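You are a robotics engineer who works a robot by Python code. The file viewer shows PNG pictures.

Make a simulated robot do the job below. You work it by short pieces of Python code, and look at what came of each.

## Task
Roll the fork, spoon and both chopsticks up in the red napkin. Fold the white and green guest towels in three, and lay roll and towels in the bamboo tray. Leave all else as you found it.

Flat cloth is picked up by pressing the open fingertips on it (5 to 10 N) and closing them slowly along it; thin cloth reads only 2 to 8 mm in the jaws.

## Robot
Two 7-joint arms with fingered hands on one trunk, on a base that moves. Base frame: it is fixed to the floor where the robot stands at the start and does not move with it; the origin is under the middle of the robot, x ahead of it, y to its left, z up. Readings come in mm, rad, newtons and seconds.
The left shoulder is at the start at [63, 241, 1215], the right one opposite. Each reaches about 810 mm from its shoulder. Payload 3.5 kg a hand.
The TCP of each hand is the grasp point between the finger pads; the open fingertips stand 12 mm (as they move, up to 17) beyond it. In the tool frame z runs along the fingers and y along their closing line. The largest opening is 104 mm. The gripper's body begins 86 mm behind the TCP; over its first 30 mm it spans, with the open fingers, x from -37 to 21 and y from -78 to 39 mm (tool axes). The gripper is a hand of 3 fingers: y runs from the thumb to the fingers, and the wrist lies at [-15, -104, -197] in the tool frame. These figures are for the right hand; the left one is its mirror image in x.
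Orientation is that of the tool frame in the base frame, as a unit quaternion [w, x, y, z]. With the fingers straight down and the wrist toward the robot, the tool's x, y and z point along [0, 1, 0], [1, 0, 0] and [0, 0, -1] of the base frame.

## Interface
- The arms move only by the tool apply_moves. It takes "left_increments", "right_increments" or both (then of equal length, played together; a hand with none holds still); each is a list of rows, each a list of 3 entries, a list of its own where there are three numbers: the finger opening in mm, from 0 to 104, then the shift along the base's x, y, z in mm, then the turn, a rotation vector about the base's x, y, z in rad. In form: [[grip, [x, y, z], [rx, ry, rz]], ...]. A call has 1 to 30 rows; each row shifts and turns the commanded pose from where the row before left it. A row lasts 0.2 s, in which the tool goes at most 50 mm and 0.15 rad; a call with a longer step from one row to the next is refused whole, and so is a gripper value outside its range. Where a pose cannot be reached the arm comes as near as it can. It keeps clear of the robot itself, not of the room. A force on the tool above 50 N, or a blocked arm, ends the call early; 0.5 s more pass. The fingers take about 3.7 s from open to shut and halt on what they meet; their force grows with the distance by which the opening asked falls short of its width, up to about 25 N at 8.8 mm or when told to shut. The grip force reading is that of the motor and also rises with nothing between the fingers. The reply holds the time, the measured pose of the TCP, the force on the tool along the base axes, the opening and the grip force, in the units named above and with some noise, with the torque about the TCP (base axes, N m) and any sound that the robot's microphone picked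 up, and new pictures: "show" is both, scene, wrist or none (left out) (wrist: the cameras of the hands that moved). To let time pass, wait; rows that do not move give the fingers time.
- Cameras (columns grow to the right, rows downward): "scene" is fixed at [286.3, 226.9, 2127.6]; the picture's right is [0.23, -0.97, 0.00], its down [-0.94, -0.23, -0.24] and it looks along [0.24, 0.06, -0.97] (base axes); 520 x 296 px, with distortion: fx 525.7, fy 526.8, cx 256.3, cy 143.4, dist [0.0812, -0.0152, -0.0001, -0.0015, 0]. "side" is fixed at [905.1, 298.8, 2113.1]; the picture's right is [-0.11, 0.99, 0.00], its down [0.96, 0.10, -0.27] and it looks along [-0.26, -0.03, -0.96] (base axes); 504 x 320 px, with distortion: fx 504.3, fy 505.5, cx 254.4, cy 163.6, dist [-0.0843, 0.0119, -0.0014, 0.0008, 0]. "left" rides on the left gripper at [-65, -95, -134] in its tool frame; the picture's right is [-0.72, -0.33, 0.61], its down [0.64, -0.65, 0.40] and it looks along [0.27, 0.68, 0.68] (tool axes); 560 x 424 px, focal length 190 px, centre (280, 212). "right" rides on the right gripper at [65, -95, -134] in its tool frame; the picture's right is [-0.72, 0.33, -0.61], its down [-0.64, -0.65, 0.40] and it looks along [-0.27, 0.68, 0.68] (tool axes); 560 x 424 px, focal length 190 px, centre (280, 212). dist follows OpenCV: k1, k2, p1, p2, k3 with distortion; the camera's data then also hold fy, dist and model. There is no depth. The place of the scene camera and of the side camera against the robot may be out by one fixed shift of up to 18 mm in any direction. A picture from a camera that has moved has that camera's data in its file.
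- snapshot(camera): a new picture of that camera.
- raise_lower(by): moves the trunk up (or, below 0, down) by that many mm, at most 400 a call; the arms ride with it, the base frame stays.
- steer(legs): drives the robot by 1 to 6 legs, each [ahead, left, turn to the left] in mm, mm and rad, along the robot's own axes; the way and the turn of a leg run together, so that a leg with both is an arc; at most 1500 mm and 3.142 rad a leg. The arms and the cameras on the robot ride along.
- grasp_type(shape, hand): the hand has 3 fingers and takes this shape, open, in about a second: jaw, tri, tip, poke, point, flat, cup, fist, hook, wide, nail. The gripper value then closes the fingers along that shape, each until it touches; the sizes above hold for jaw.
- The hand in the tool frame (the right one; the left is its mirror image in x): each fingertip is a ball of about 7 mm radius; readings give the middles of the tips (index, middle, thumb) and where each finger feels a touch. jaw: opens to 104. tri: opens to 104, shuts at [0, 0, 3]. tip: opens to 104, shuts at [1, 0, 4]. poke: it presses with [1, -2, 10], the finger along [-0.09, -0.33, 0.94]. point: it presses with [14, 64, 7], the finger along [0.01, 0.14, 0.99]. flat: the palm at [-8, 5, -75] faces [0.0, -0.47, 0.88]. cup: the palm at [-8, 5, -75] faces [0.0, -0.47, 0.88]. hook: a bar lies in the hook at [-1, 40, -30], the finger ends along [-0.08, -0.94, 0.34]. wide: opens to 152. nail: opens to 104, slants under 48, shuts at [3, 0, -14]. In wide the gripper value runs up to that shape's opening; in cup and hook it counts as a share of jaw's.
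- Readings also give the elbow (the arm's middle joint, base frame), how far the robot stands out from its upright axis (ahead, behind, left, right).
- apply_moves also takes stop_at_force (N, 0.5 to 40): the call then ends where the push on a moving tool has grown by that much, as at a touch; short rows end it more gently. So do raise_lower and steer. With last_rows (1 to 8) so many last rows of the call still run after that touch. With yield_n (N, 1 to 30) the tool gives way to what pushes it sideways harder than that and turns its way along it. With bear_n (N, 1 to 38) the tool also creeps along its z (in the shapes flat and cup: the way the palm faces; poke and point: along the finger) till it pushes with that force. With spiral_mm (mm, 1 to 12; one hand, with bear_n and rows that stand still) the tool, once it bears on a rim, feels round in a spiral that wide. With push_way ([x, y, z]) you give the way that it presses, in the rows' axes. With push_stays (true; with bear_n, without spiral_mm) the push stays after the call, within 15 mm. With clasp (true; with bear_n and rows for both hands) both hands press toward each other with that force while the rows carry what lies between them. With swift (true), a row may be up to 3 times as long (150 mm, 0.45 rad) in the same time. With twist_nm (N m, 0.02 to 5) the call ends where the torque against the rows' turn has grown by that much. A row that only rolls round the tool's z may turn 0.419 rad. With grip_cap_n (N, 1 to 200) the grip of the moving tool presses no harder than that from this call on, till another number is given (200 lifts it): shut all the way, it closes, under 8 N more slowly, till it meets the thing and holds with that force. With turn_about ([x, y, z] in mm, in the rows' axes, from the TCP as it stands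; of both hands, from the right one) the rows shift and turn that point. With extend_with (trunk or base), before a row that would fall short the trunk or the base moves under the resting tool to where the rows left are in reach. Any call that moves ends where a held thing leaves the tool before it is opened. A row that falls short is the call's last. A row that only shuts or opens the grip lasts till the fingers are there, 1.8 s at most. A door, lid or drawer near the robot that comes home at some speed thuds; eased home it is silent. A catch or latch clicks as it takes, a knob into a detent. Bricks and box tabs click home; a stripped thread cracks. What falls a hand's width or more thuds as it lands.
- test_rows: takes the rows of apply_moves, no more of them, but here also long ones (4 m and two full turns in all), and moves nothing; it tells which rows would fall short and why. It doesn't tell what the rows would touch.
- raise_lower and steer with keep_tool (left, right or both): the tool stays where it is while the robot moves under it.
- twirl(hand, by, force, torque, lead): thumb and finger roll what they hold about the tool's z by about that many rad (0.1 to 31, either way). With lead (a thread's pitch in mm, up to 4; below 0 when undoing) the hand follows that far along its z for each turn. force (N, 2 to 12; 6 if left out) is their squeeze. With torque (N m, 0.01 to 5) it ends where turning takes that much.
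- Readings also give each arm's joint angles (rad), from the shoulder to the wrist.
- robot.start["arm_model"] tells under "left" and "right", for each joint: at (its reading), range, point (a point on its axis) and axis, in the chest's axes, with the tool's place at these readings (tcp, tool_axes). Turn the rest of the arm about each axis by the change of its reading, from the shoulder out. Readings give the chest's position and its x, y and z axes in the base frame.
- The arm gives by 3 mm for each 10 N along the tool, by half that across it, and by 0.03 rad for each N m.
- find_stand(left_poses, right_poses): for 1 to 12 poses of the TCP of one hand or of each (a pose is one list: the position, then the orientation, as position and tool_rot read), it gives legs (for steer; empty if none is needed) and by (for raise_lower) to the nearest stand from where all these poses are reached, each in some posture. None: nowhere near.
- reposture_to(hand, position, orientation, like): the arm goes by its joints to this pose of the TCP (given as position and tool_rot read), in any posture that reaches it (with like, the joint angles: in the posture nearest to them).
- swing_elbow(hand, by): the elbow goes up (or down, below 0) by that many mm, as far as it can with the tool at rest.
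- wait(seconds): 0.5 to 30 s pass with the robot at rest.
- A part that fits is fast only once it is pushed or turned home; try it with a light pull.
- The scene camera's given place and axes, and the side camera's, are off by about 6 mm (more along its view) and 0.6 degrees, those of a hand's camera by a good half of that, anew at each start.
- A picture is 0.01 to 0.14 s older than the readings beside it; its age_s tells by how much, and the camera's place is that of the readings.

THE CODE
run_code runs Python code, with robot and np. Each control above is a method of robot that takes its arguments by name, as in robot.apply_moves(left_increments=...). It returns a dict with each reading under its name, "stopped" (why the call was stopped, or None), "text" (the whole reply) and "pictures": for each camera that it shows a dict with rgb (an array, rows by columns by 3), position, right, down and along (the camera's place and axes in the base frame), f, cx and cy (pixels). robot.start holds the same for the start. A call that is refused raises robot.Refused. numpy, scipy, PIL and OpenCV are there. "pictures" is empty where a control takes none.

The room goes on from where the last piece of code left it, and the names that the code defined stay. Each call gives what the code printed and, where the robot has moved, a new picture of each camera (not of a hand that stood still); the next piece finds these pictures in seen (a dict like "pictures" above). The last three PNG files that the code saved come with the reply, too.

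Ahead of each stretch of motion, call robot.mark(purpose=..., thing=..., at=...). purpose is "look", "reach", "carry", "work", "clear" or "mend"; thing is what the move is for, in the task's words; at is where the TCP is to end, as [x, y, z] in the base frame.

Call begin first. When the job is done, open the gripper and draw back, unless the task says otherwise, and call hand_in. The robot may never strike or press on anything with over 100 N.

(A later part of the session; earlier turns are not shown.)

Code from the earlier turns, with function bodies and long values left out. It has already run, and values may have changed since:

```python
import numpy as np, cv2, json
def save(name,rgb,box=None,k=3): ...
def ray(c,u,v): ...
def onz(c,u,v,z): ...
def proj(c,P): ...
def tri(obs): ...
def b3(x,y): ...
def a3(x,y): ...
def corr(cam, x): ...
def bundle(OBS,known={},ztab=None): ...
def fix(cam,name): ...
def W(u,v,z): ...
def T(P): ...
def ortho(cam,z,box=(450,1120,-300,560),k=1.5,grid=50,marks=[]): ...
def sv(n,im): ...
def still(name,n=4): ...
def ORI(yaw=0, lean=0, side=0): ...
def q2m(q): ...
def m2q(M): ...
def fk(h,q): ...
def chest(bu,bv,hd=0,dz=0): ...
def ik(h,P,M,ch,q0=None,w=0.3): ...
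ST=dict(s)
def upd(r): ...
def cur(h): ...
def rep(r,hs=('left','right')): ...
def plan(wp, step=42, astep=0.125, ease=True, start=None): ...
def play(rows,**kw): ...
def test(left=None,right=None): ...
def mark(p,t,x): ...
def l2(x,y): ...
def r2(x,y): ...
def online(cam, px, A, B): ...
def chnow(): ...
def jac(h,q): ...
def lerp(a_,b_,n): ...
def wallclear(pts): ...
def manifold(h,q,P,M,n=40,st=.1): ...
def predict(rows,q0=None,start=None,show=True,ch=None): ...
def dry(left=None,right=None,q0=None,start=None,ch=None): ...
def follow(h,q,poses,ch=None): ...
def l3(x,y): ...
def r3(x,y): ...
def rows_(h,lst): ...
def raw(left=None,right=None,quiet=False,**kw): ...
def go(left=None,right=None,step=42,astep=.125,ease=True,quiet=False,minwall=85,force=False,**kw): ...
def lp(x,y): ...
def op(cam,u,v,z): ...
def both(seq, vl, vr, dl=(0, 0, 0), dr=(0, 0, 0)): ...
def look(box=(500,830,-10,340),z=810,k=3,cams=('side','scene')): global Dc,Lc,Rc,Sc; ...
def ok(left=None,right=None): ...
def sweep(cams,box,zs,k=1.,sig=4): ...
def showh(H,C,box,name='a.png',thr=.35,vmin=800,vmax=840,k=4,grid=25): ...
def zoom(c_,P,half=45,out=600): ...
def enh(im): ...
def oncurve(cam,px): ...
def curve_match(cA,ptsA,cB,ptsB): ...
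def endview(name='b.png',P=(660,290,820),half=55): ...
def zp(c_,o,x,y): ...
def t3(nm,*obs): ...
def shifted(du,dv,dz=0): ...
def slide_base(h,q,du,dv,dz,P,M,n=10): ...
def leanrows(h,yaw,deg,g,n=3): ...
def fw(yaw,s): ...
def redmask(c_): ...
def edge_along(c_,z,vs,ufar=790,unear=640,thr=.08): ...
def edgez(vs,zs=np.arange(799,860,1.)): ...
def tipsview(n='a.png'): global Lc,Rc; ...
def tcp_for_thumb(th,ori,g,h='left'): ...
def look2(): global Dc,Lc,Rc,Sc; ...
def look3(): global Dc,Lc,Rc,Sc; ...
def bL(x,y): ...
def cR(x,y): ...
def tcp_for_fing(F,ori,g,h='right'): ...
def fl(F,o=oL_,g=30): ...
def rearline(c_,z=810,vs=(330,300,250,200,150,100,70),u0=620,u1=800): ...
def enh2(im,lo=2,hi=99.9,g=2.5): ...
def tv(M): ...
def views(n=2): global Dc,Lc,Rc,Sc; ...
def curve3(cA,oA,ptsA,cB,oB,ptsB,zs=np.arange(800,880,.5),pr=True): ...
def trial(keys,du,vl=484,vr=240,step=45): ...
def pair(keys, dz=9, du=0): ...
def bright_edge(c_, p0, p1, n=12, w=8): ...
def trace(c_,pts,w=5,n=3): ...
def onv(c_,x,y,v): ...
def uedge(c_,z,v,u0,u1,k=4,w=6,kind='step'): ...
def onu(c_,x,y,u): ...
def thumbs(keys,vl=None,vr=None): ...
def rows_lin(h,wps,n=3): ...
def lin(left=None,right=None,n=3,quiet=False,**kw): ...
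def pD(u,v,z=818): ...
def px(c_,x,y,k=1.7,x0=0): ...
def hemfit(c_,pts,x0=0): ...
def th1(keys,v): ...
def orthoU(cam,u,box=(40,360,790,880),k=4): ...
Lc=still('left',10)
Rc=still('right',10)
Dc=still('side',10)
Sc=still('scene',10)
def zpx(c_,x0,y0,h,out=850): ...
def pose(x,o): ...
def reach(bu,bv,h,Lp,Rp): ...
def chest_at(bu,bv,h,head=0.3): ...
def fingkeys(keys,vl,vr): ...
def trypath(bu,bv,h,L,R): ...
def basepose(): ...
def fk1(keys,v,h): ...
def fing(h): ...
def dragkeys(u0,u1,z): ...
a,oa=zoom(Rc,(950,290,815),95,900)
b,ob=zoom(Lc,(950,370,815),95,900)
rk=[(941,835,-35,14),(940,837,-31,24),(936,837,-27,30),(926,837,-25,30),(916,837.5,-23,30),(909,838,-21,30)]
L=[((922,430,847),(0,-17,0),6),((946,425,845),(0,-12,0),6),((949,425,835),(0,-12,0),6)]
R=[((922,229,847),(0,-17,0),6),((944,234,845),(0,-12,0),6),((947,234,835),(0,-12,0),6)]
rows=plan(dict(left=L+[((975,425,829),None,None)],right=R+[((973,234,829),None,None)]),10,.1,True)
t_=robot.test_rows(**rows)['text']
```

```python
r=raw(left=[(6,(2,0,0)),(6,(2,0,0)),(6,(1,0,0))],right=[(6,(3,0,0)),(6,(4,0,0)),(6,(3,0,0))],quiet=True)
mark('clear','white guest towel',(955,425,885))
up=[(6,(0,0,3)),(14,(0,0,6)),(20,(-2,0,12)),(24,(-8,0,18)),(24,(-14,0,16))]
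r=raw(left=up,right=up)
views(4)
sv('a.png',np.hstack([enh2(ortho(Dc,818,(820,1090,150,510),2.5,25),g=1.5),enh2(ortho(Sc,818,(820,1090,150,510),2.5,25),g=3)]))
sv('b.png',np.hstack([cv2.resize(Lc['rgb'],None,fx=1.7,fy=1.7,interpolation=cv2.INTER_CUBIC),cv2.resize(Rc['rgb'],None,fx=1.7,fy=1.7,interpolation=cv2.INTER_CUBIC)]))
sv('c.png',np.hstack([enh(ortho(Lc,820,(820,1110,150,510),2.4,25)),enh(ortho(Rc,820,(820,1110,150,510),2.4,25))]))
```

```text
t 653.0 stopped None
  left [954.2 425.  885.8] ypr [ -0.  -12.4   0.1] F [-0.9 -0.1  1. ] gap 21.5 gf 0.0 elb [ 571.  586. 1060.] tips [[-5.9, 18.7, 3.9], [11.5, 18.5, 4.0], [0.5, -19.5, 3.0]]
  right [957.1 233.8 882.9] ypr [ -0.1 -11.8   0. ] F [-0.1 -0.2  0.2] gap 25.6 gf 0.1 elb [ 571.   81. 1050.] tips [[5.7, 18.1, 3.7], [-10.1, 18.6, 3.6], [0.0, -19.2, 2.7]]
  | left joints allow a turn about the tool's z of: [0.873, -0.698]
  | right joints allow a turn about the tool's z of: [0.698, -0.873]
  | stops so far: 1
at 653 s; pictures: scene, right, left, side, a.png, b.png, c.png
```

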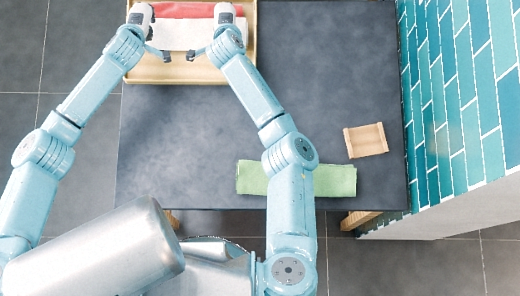

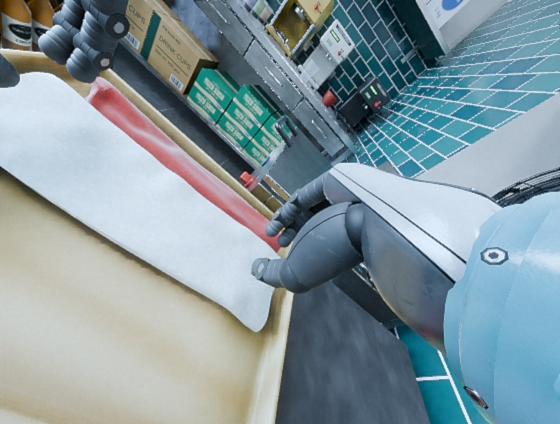

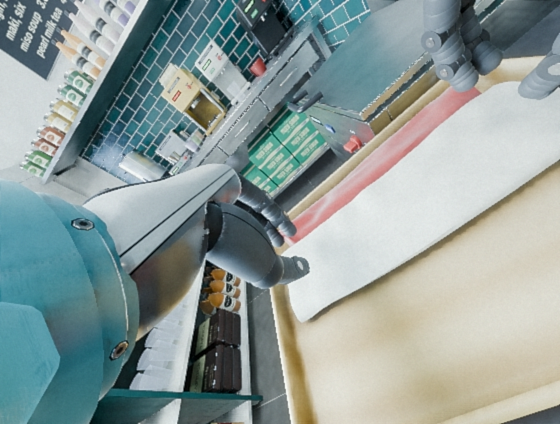

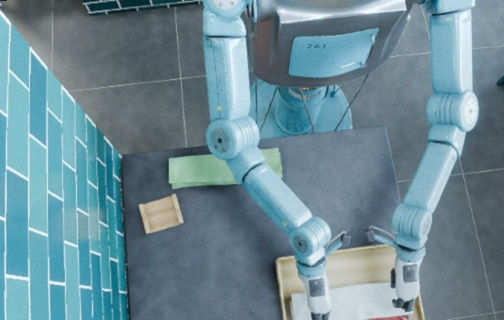

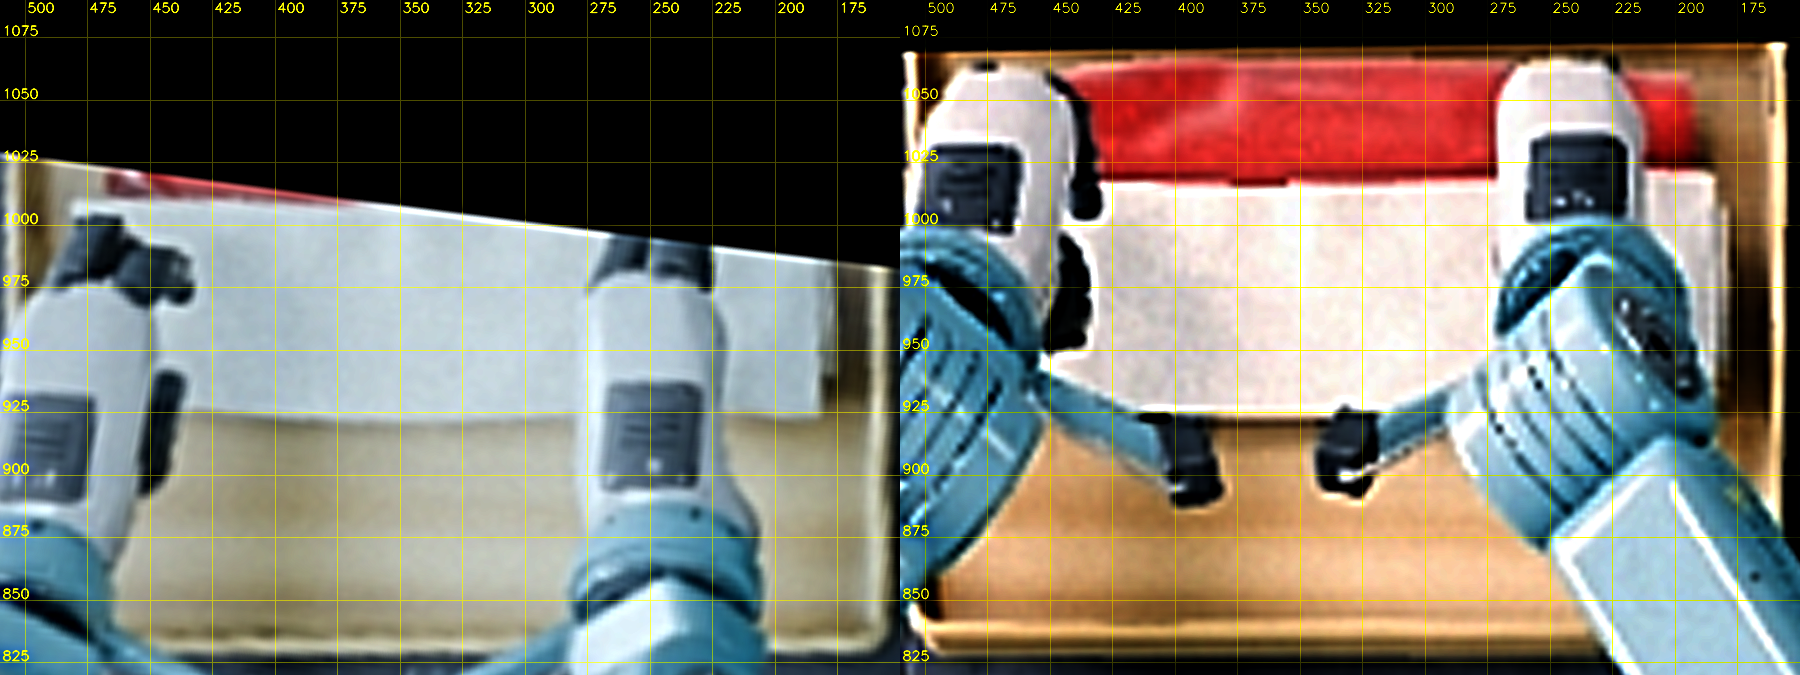

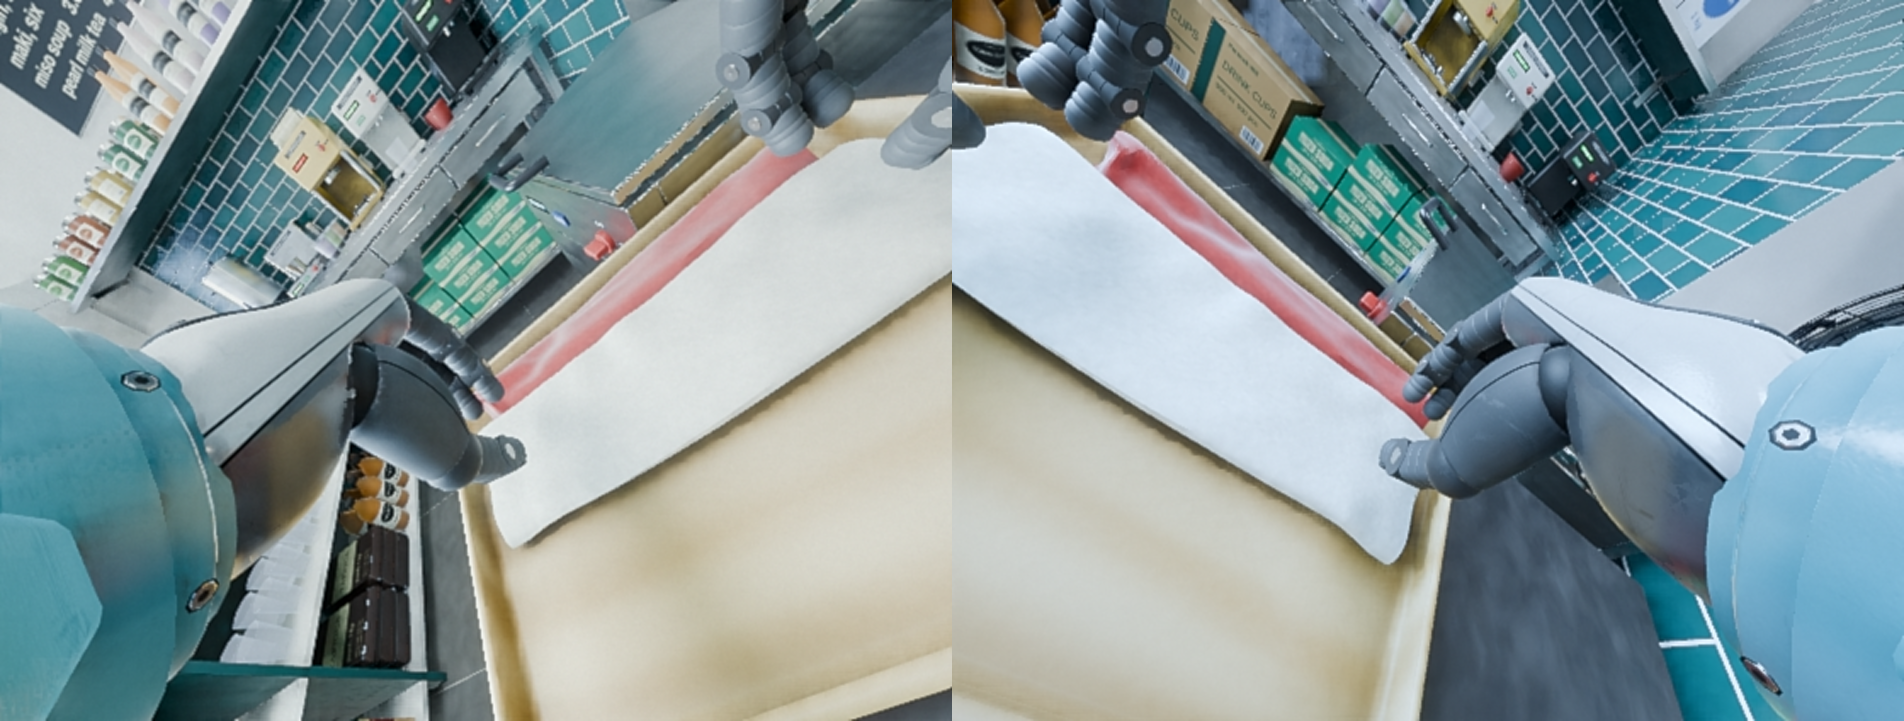

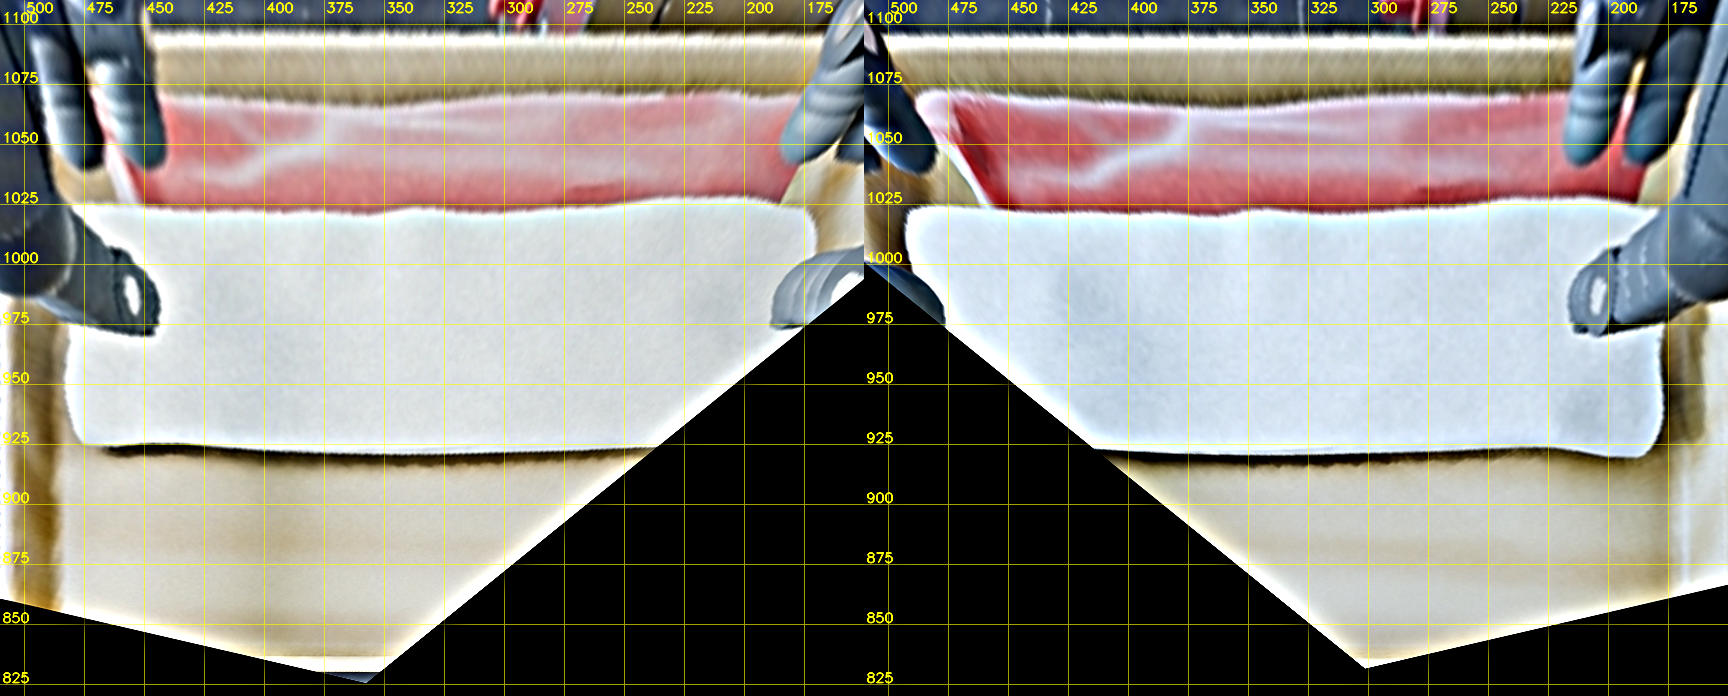

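```python
mark('reach','green guest towel',(522,157,795))
r=upd(robot.steer(legs=[[-198,-222,0]]));rep(r);print(basepose())
views(5)
sv('a.png',np.hstack([enh(ortho(Dc,815,(480,700,-140,240),2.4,25)),enh(ortho(Sc,815,(480,700,-140,240),2.4,25))]))
sv('b.png',np.hstack([enh2(ortho(Dc,818,(820,1090,150,510),2.5,25),g=1.5),enh2(ortho(Sc,818,(820,1090,150,510),2.5,25),g=3)]))
```

```text
t 655.3 stopped None
  left [755.8 202.3 886. ] ypr [ -0.7 -12.2   0. ] F [-0.1 -0.1  0.8] gap 21.5 gf 0.1 elb [ 376.  367. 1060.] tips [[-5.9, 18.7, 3.9], [11.5, 18.5, 4.0], [0.5, -19.5, 3.0]]
  right [756.7  11.1 883.3] ypr [ -0.7 -11.8   0. ] F [-0.1 -0.5  0.2] gap 25.6 gf 0.0 elb [ 369. -138. 1050.] tips [[5.7, 18.1, 3.7], [-10.1, 18.6, 3.6], [0.0, -19.2, 2.7]]
  | stops so far: 1
(array([ 46.7, 126.1,   0. ]), np.float64(-0.01), array([  92.,  121., 1212.]))
at 655 s; pictures: scene, right, left, side, a.png, b.png
```

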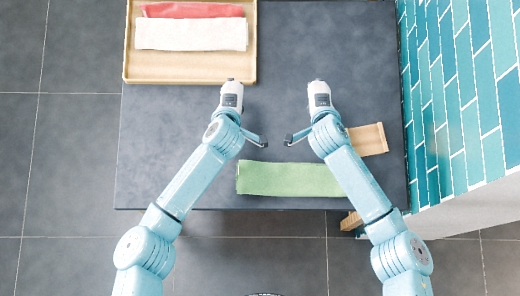

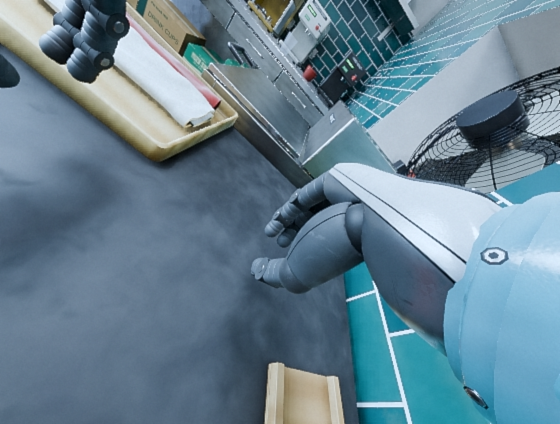

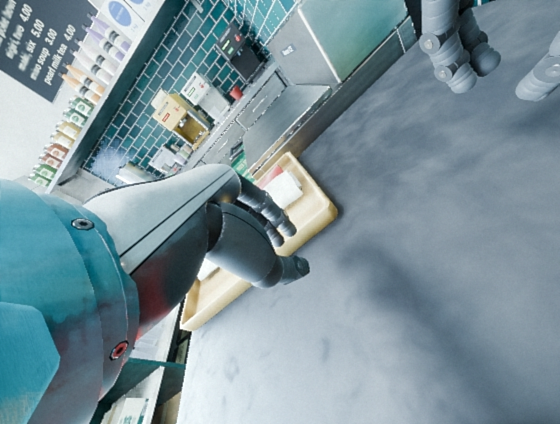

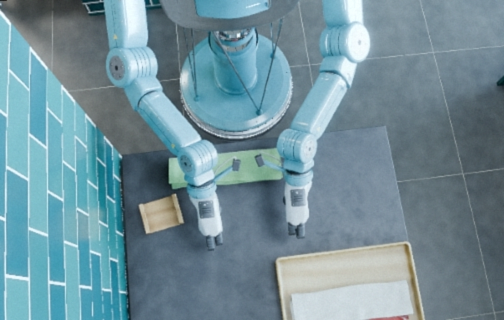

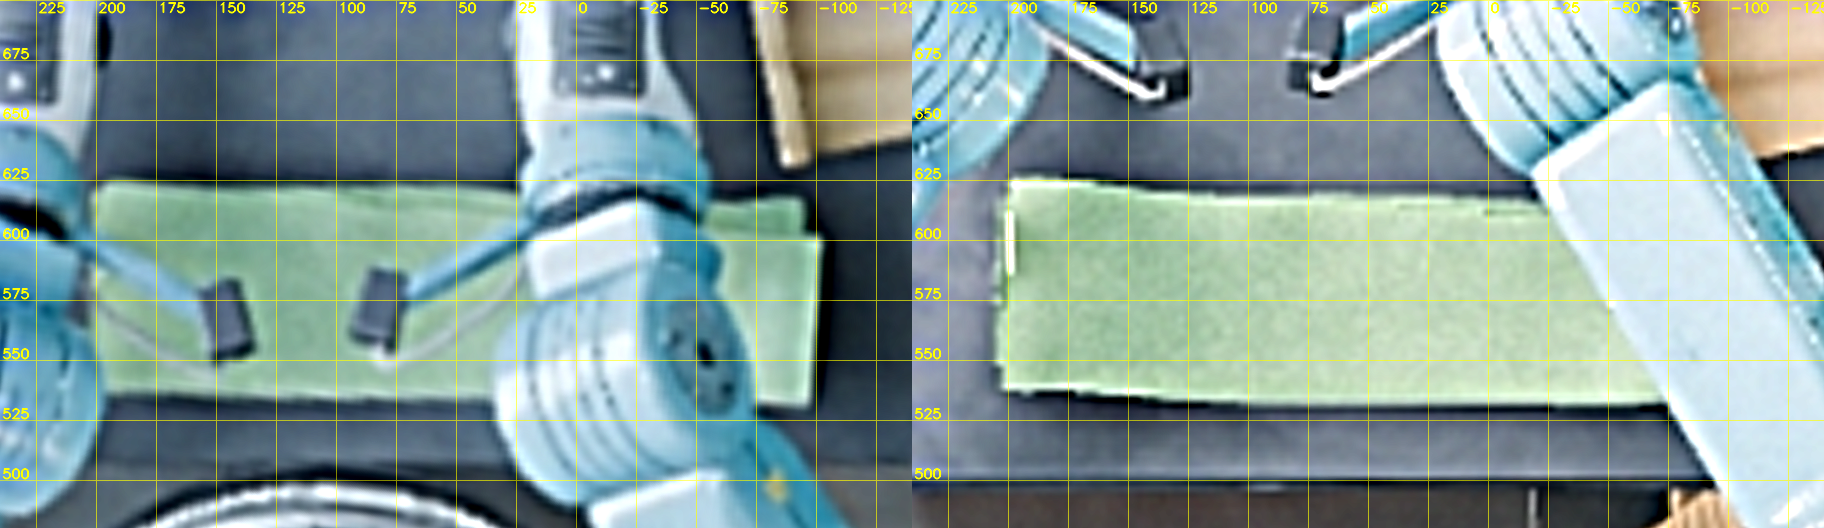

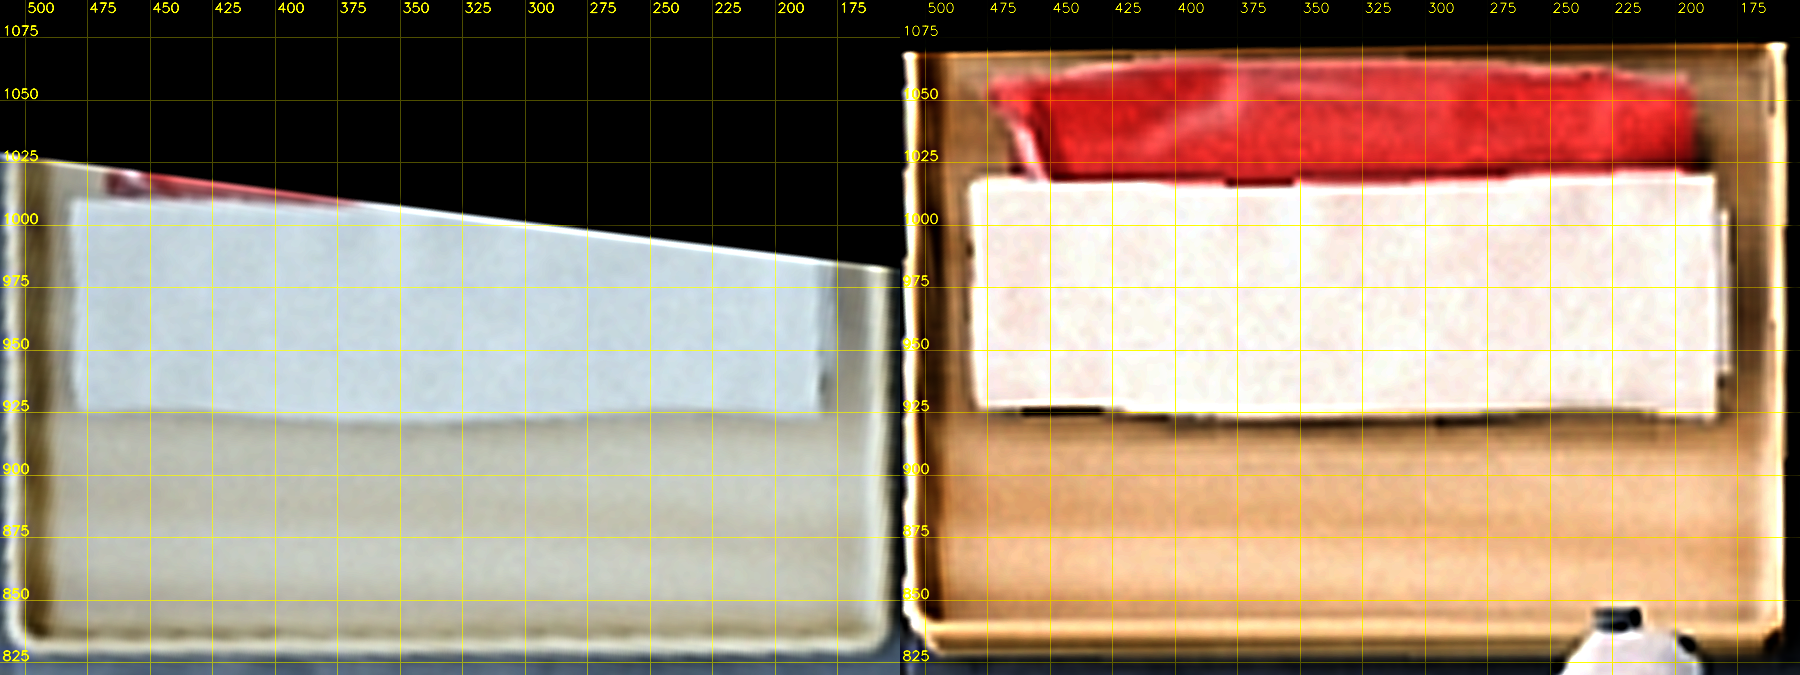

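```python
VL,VR=160,-55
L=fk1([(695,908,-17,97)],180,'left')+fk1([(606,905,-23,97),(578,866,-27,97),(577,838,-28,97),(577,824,-28,97)],VL,'left')
R=fk1([(693,908,-17,97)],-25,'right')+fk1([(602,905,-23,97),(574,866,-27,97),(573,838,-28,97),(573,824,-28,97)],VR,'right')
r=go(left=L,right=R,step=20,astep=.1)
print(fing('left'),fing('right'))
Dc0=still('side',3);Sc0=still('scene',3)
mark('work','green guest towel',(480,157,792))
seq=[(97,(0,0,0))]*4+[(97,(-3,0,0)),(97,(-5,0,0)),(97,(-5,0,0)),(97,(-3,0,0))]
r=raw(left=seq,right=seq,bear_n=2.5,push_way=[0,0,-1])
print(fing('left'),fing('right'))
views(4)
sv('a.png',np.vstack([np.hstack([enh(ortho(c1,815,(480,660,-130,230),2.5,25)),enh(ortho(c2,815,(480,660,-130,230),2.5,25))]) for c1,c2 in((Dc0,Sc0),(Dc,Sc))]))
```

```text
pred left wall 422 err 0.1 minelbz 943 minwrz 926 lim j1 0.52 elb [238. 432. 943.] q [ 0.54  0.32 -1.25  1.78 -0.61 -1.29  1.4 ]
  pred right wall 135 err 0.1 minelbz 958 minwrz 926 lim j3 0.34 elb [ 159. -282.  958.] q [ 0.24  0.64 -0.86  1.99 -0.56 -0.98  1.29]
t 659.8 stopped None
  left [525.9 157.1 800.9] ypr [  0.  -28.1  -0.1] F [-0.4 -1.8  0.4] gap 94.4 gf 0.1 elb [238. 432. 943.] tips [[-6.4, 56.0, 3.6], [11.0, 54.9, 4.4], [0.7, -56.6, 2.0]]
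  right [523.1 -52.4 800.9] ypr [ -0.2 -28.1   0.2] F [-0.2 -1.1  0. ] gap 95.8 gf 0.1 elb [ 158. -280.  956.] tips [[6.0, 55.5, 4.4], [-11.3, 55.3, 3.3], [-0.7, -55.4, 3.5]]
  | left joints allow a turn about the tool's z of: [1.92, -1.047]
  | right joints allow a turn about the tool's z of: [1.396, -1.745]
  | stops so far: 1
(array([576.7, 159.5, 823.5]), array([476.9, 157.8, 772.5])) (array([573.7, -55.3, 823.6]), array([475.8, -53. , 771.7]))
t 662.0 stopped None
  left [510.4 157.  794.6] ypr [  0.  -28.2   0. ] F [ 0.3 -1.5  0.9] gap 95.4 gf 0.1 elb [228. 433. 938.] tips [[-5.7, 55.4, 2.6], [11.0, 56.3, 3.9], [0.7, -56.6, 2.0]]
  right [507.1 -52.  795.2] ypr [ -0.2 -28.2   0.1] F [ 0.9 -1.1  1.3] gap 96.0 gf 0.0 elb [ 145. -281.  955.] tips [[6.0, 55.5, 4.4], [-11.4, 55.4, 4.4], [-0.7, -55.4, 3.5]]
  | left joints allow a turn about the tool's z of: [1.92, -1.047]
  | right joints allow a turn about the tool's z of: [1.396, -1.745]
  | stops so far: 1
(array([561.2, 159.6, 818.1]), array([461.5, 157.7, 766.1])) (array([558.1, -54.8, 817.5]), array([460. , -52.5, 766. ]))
at 662 s; pictures: scene, right, left, side, a.png
```

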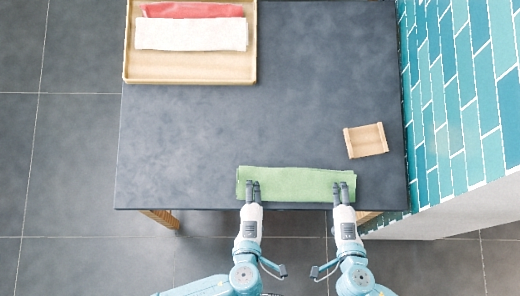

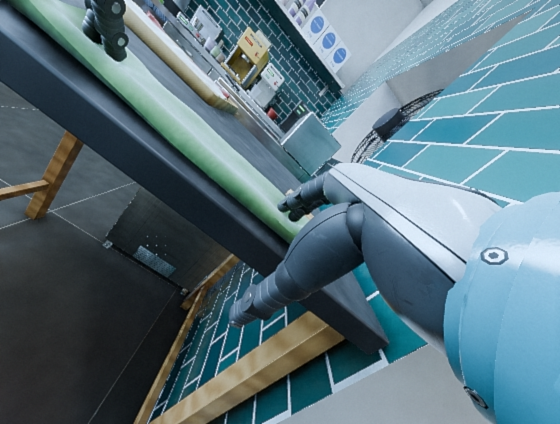

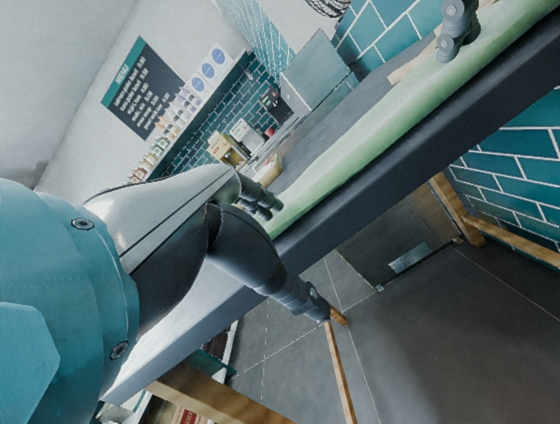

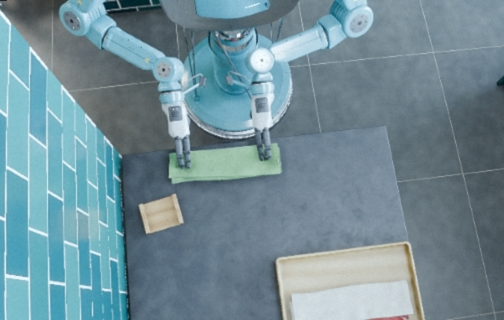

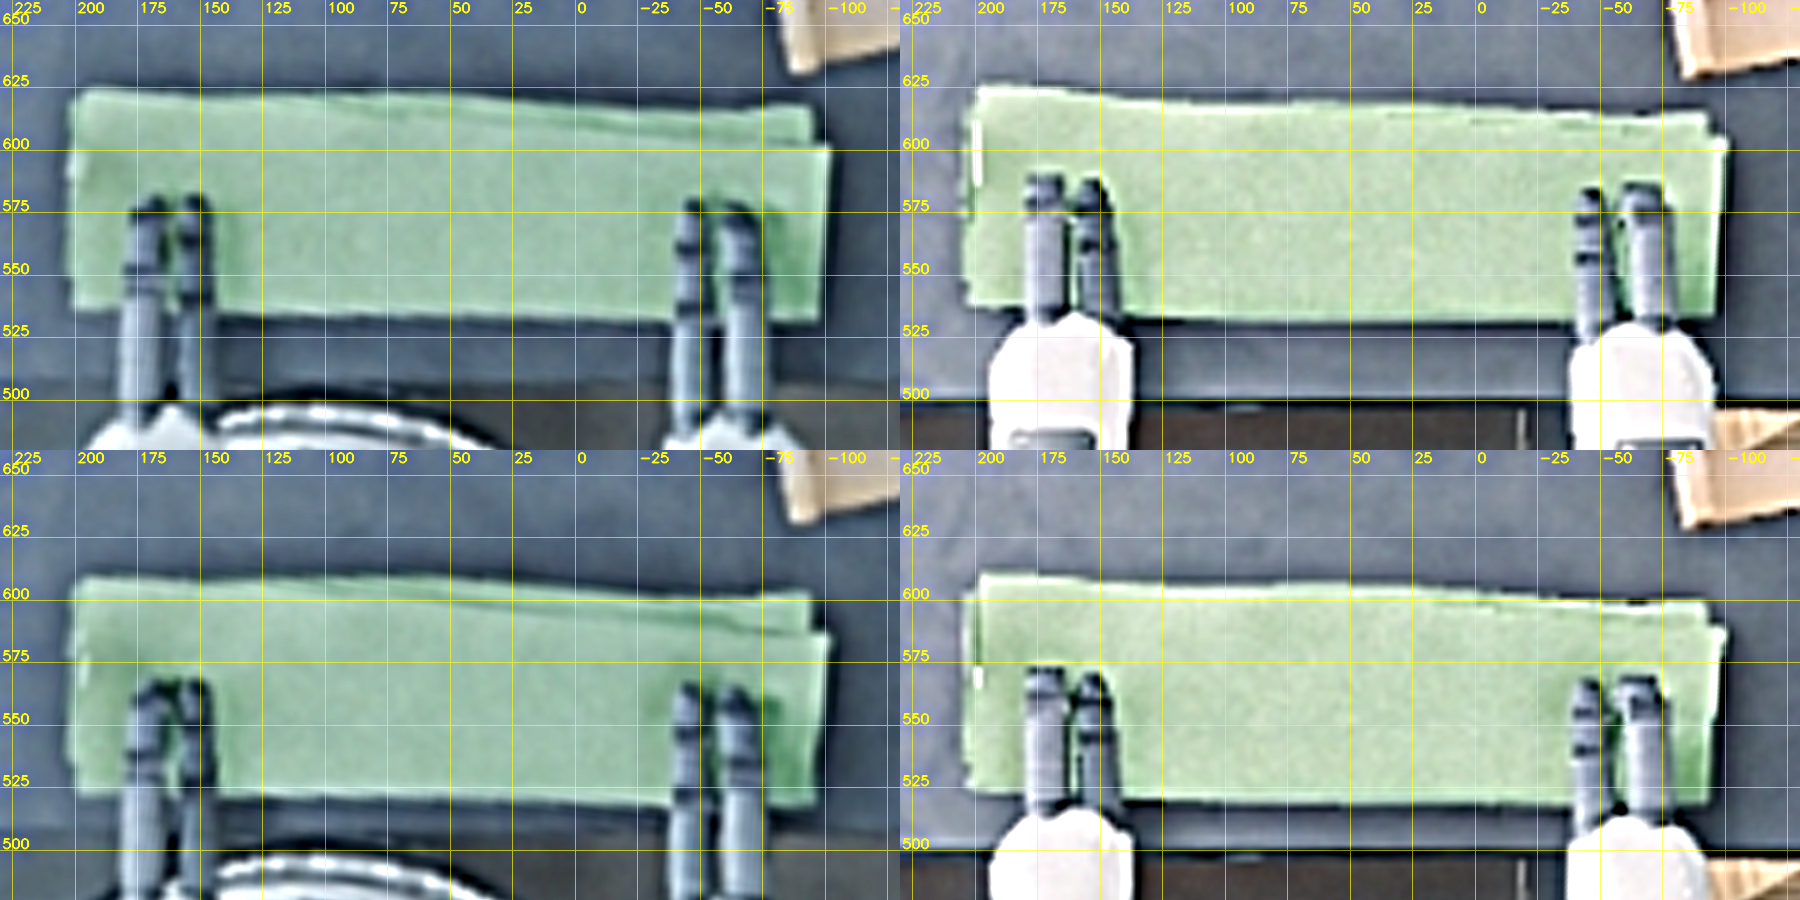

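```python
def dragkeys2(u0,u1,z):
    f=np.array([.1,.23,.38,.53,.68,.82,.93,1.])
    g=[88,79,70,62,55,55,55,55];l=[-30,-33,-36,-40,-44,-48,-51,-53];dz=[-.7,-1.2,-1.2,-1.2,-1,-.3,0,0]
    return [(u0+(u1-u0)*f[i],z+dz[i],l[i],g[i]) for i in range(8)]
L=fk1(dragkeys2(561.2,505,818.0),VL,'left');R=fk1(dragkeys2(558.1,505,817.5),VR,'right')
rows=dict(left_increments=rows_lin('left',L,2),right_increments=rows_lin('right',R,2));pr=predict(rows);t_=robot.test_rows(**rows)['text'];print(t_)
if 'every row is in reach' in t_:
    r=lin(left=L,right=R,n=2)
    print(fing('left'),fing('right'),ST['right_joint angles'])
    views(4)
    sv('a.png',np.hstack([enh(ortho(Dc,812,(430,620,-130,230),2.5,25)),enh(ortho(Sc,812,(430,620,-130,230),2.5,25))]))
```

```text
pred left wall 443 err 0.3 minelbz 925 minwrz 828 lim j5 0.65 elb [195. 427. 925.] q [ 0.4   0.31 -1.44  1.57 -1.3  -1.36  1.84]
  pred right wall 240 err 0.2 minelbz 943 minwrz 827 lim j3 0.51 elb [  99. -264.  943.] q [ 0.    0.57 -0.89  1.77 -1.55 -0.95  1.98]
every row is in reach
left fingertips at the last pose, as now bent (base frame): [[468.0, 267.0, 835.0], [465.0, 284.0, 835.0], [400.0, 257.0, 746.0]]
right fingertips at the last pose, as now bent (base frame): [[514.0, 74.0, 834.0], [518.0, 58.0, 834.0], [449.0, 52.0, 745.0]]
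t 665.9 stopped None
  left [480.2 158.  792.6] ypr [ -0.2 -52.7   0. ] F [-0.  -2.4 -0.1] gap 54.9 gf 0.1 elb [191. 427. 924.] tips [[-5.8, 35.6, 4.0], [11.1, 35.1, 3.3], [0.1, -35.7, 2.8]]
  right [480.9 -52.4 792.3] ypr [  0.2 -52.9  -0. ] F [ 1.9 -1.8  2.3] gap 55.1 gf 0.0 elb [  97. -263.  943.] tips [[5.9, 35.1, 4.6], [-11.4, 35.0, 4.2], [0.3, -34.7, 3.8]]
  | left joints allow a turn about the tool's z of: [5.236, -1.047]
  | right joints allow a turn about the tool's z of: [1.571, -5.061]
  | stops so far: 1
(array([504.5, 160.5, 818.5]), array([460.8, 158.1, 762.5])) (array([505.6, -55.1, 817.6]), array([463.1, -52.2, 762.3])) [-0.003, 0.571, -0.88, 1.77, -1.559, -0.939, 1.977]
at 666 s; pictures: scene, right, left, side, a.png
```

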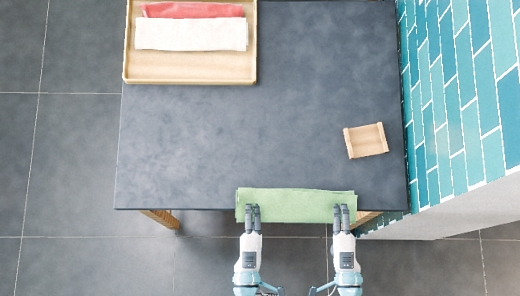

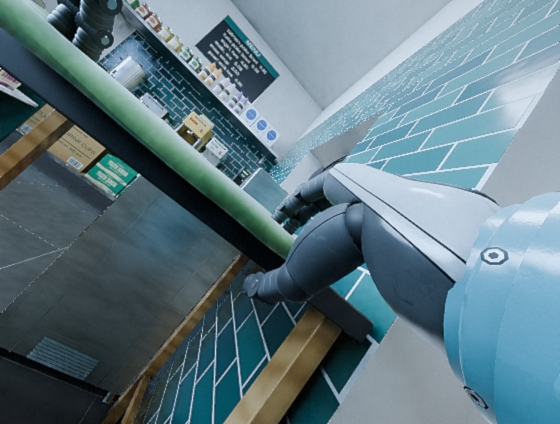

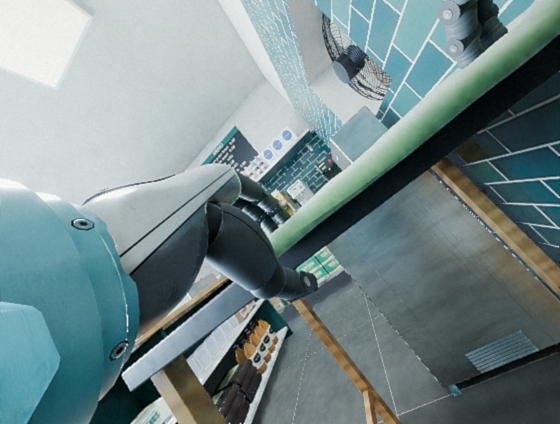

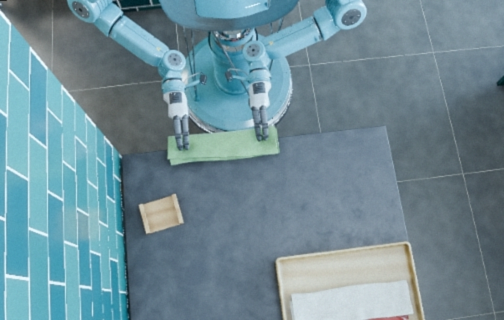

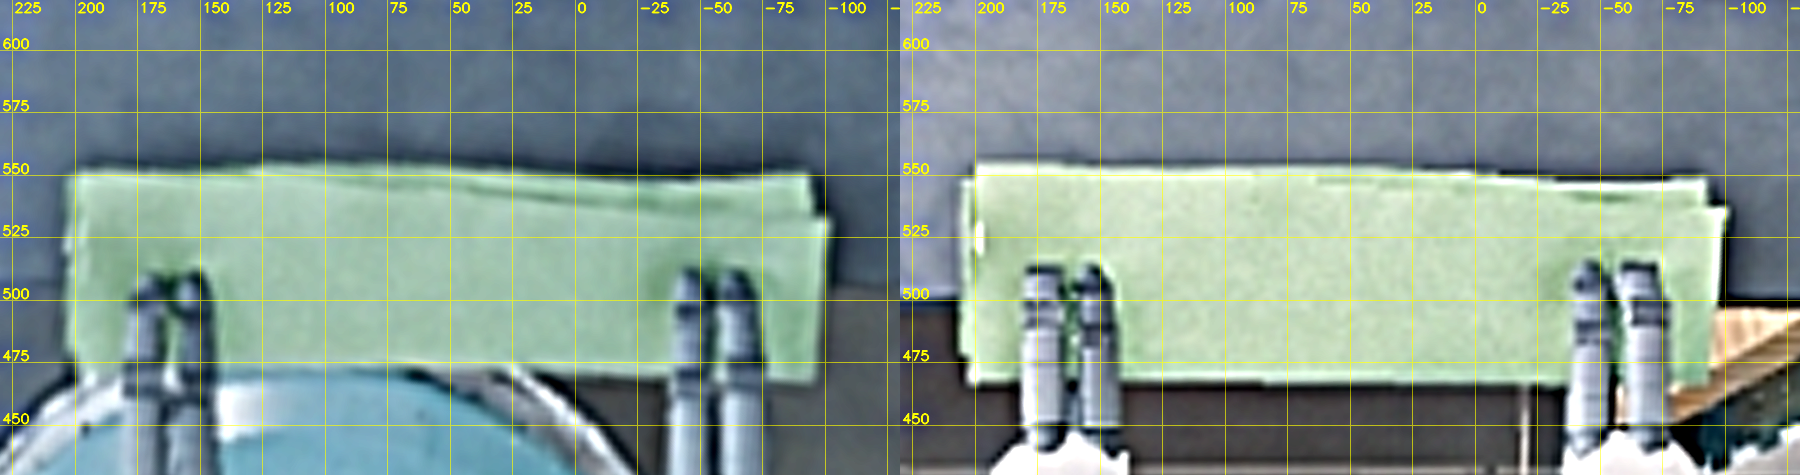

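```python
ck=[(504,817.6,-53.5,45),(503.5,817.6,-54,34),(503,817.8,-54.5,24),(502.5,818.2,-55,13),(502,818.8,-55,8)]
L=fk1(ck,VL,'left');R=fk1(ck,VR,'right')
mark('reach','green guest towel',L[-1][0])
r=lin(left=L,right=R,n=2,grip_cap_n=12,quiet=True)
r=raw(left=[(0,(0,0,0))]*3,right=[(0,(0,0,0))]*3)
if min(r['left_finger_gap'],r['right_finger_gap'])>6 and min(r['left_grip_force'],r['right_grip_force'])>9:
    mark('carry','green guest towel',(880,435,850))
    L=[((492,157.7,835),(0,-55,0),0),((520,172,878),(0,-53,0),0),((570,208,897),(0,-50,0),0)]
    R=[((492,-52.5,835),(0,-55,0),0),((520,-38.2,878),(0,-53,0),0),((570,-2.2,897),(0,-50,0),0)]
    r=go(left=L,right=R,step=14,astep=.1)
views(4)
sv('a.png',np.hstack([enh(ortho(Dc,880,(500,680,-80,280),2.5,25)),enh(ortho(Sc,880,(500,680,-80,280),2.5,25))]))
sv('b.png',np.hstack([cv2.resize(Lc['rgb'],None,fx=1.7,fy=1.7,interpolation=cv2.INTER_CUBIC),cv2.resize(Rc['rgb'],None,fx=1.7,fy=1.7,interpolation=cv2.INTER_CUBIC)]))
```

```text
t 669.6 stopped None
  left [492.3 157.2 812. ] ypr [  0.1 -55.1   0. ] F [-0.3 -3.1  1.1] gap 7.0 gf 11.5 elb [202. 428. 927.] tips [[-6.4, 6.5, 4.4], [11.1, 9.4, 2.7], [-1.1, -14.0, 3.7]]
  right [492.  -52.9 812.2] ypr [ -0.4 -55.    0.1] F [ 0.9 -2.1  2.5] gap 6.8 gf 11.9 elb [ 101. -263.  943.] tips [[7.3, 9.9, 3.7], [-10.9, 10.1, 4.3], [0.8, -9.3, 1.8]]
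  | left_mean force: [0.49, -2.85, 0.57]
  | right_mean force: [1.18, -1.4, 2.56]
  | left joints allow a turn about the tool's z of: [5.236, -1.047]
  | right joints allow a turn about the tool's z of: [1.571, -5.061]
  | stops so far: 1
  pred left wall 465 err 0.3 minelbz 928 minwrz 847 lim j3 0.60 elb [243. 480. 963.] q [ 0.58  0.49 -1.24  1.9  -0.92 -1.23  1.53]
  pred right wall 250 err 0.2 minelbz 931 minwrz 847 lim j3 0.49 elb [ 166. -226.  931.] q [ 0.24  0.43 -0.8   1.96 -1.   -0.9   1.35]
t 672.6 stopped None
  left [570.7 208.4 897.1] ypr [  0.2 -50.2  -0. ] F [-0.9 -2.  -0.4] gap 2.3 gf 11.6 elb [243. 480. 964.] tips [[-5.9, 5.4, 3.5], [11.1, 6.7, 4.8], [-1.0, -15.0, 3.4]]
  right [570.3  -1.1 896.2] ypr [  0.1 -50.   -0. ] F [ 0.6 -1.4  0.5] gap 7.2 gf 11.6 elb [ 167. -225.  931.] tips [[6.7, 9.9, 3.4], [-10.9, 10.1, 4.3], [0.8, -9.3, 1.8]]
  | left joints allow a turn about the tool's z of: [2.269, -1.571]
  | right joints allow a turn about the tool's z of: [1.047, -5.411]
  | stops so far: 1
at 673 s; pictures: scene, right, left, side, a.png, b.png
```

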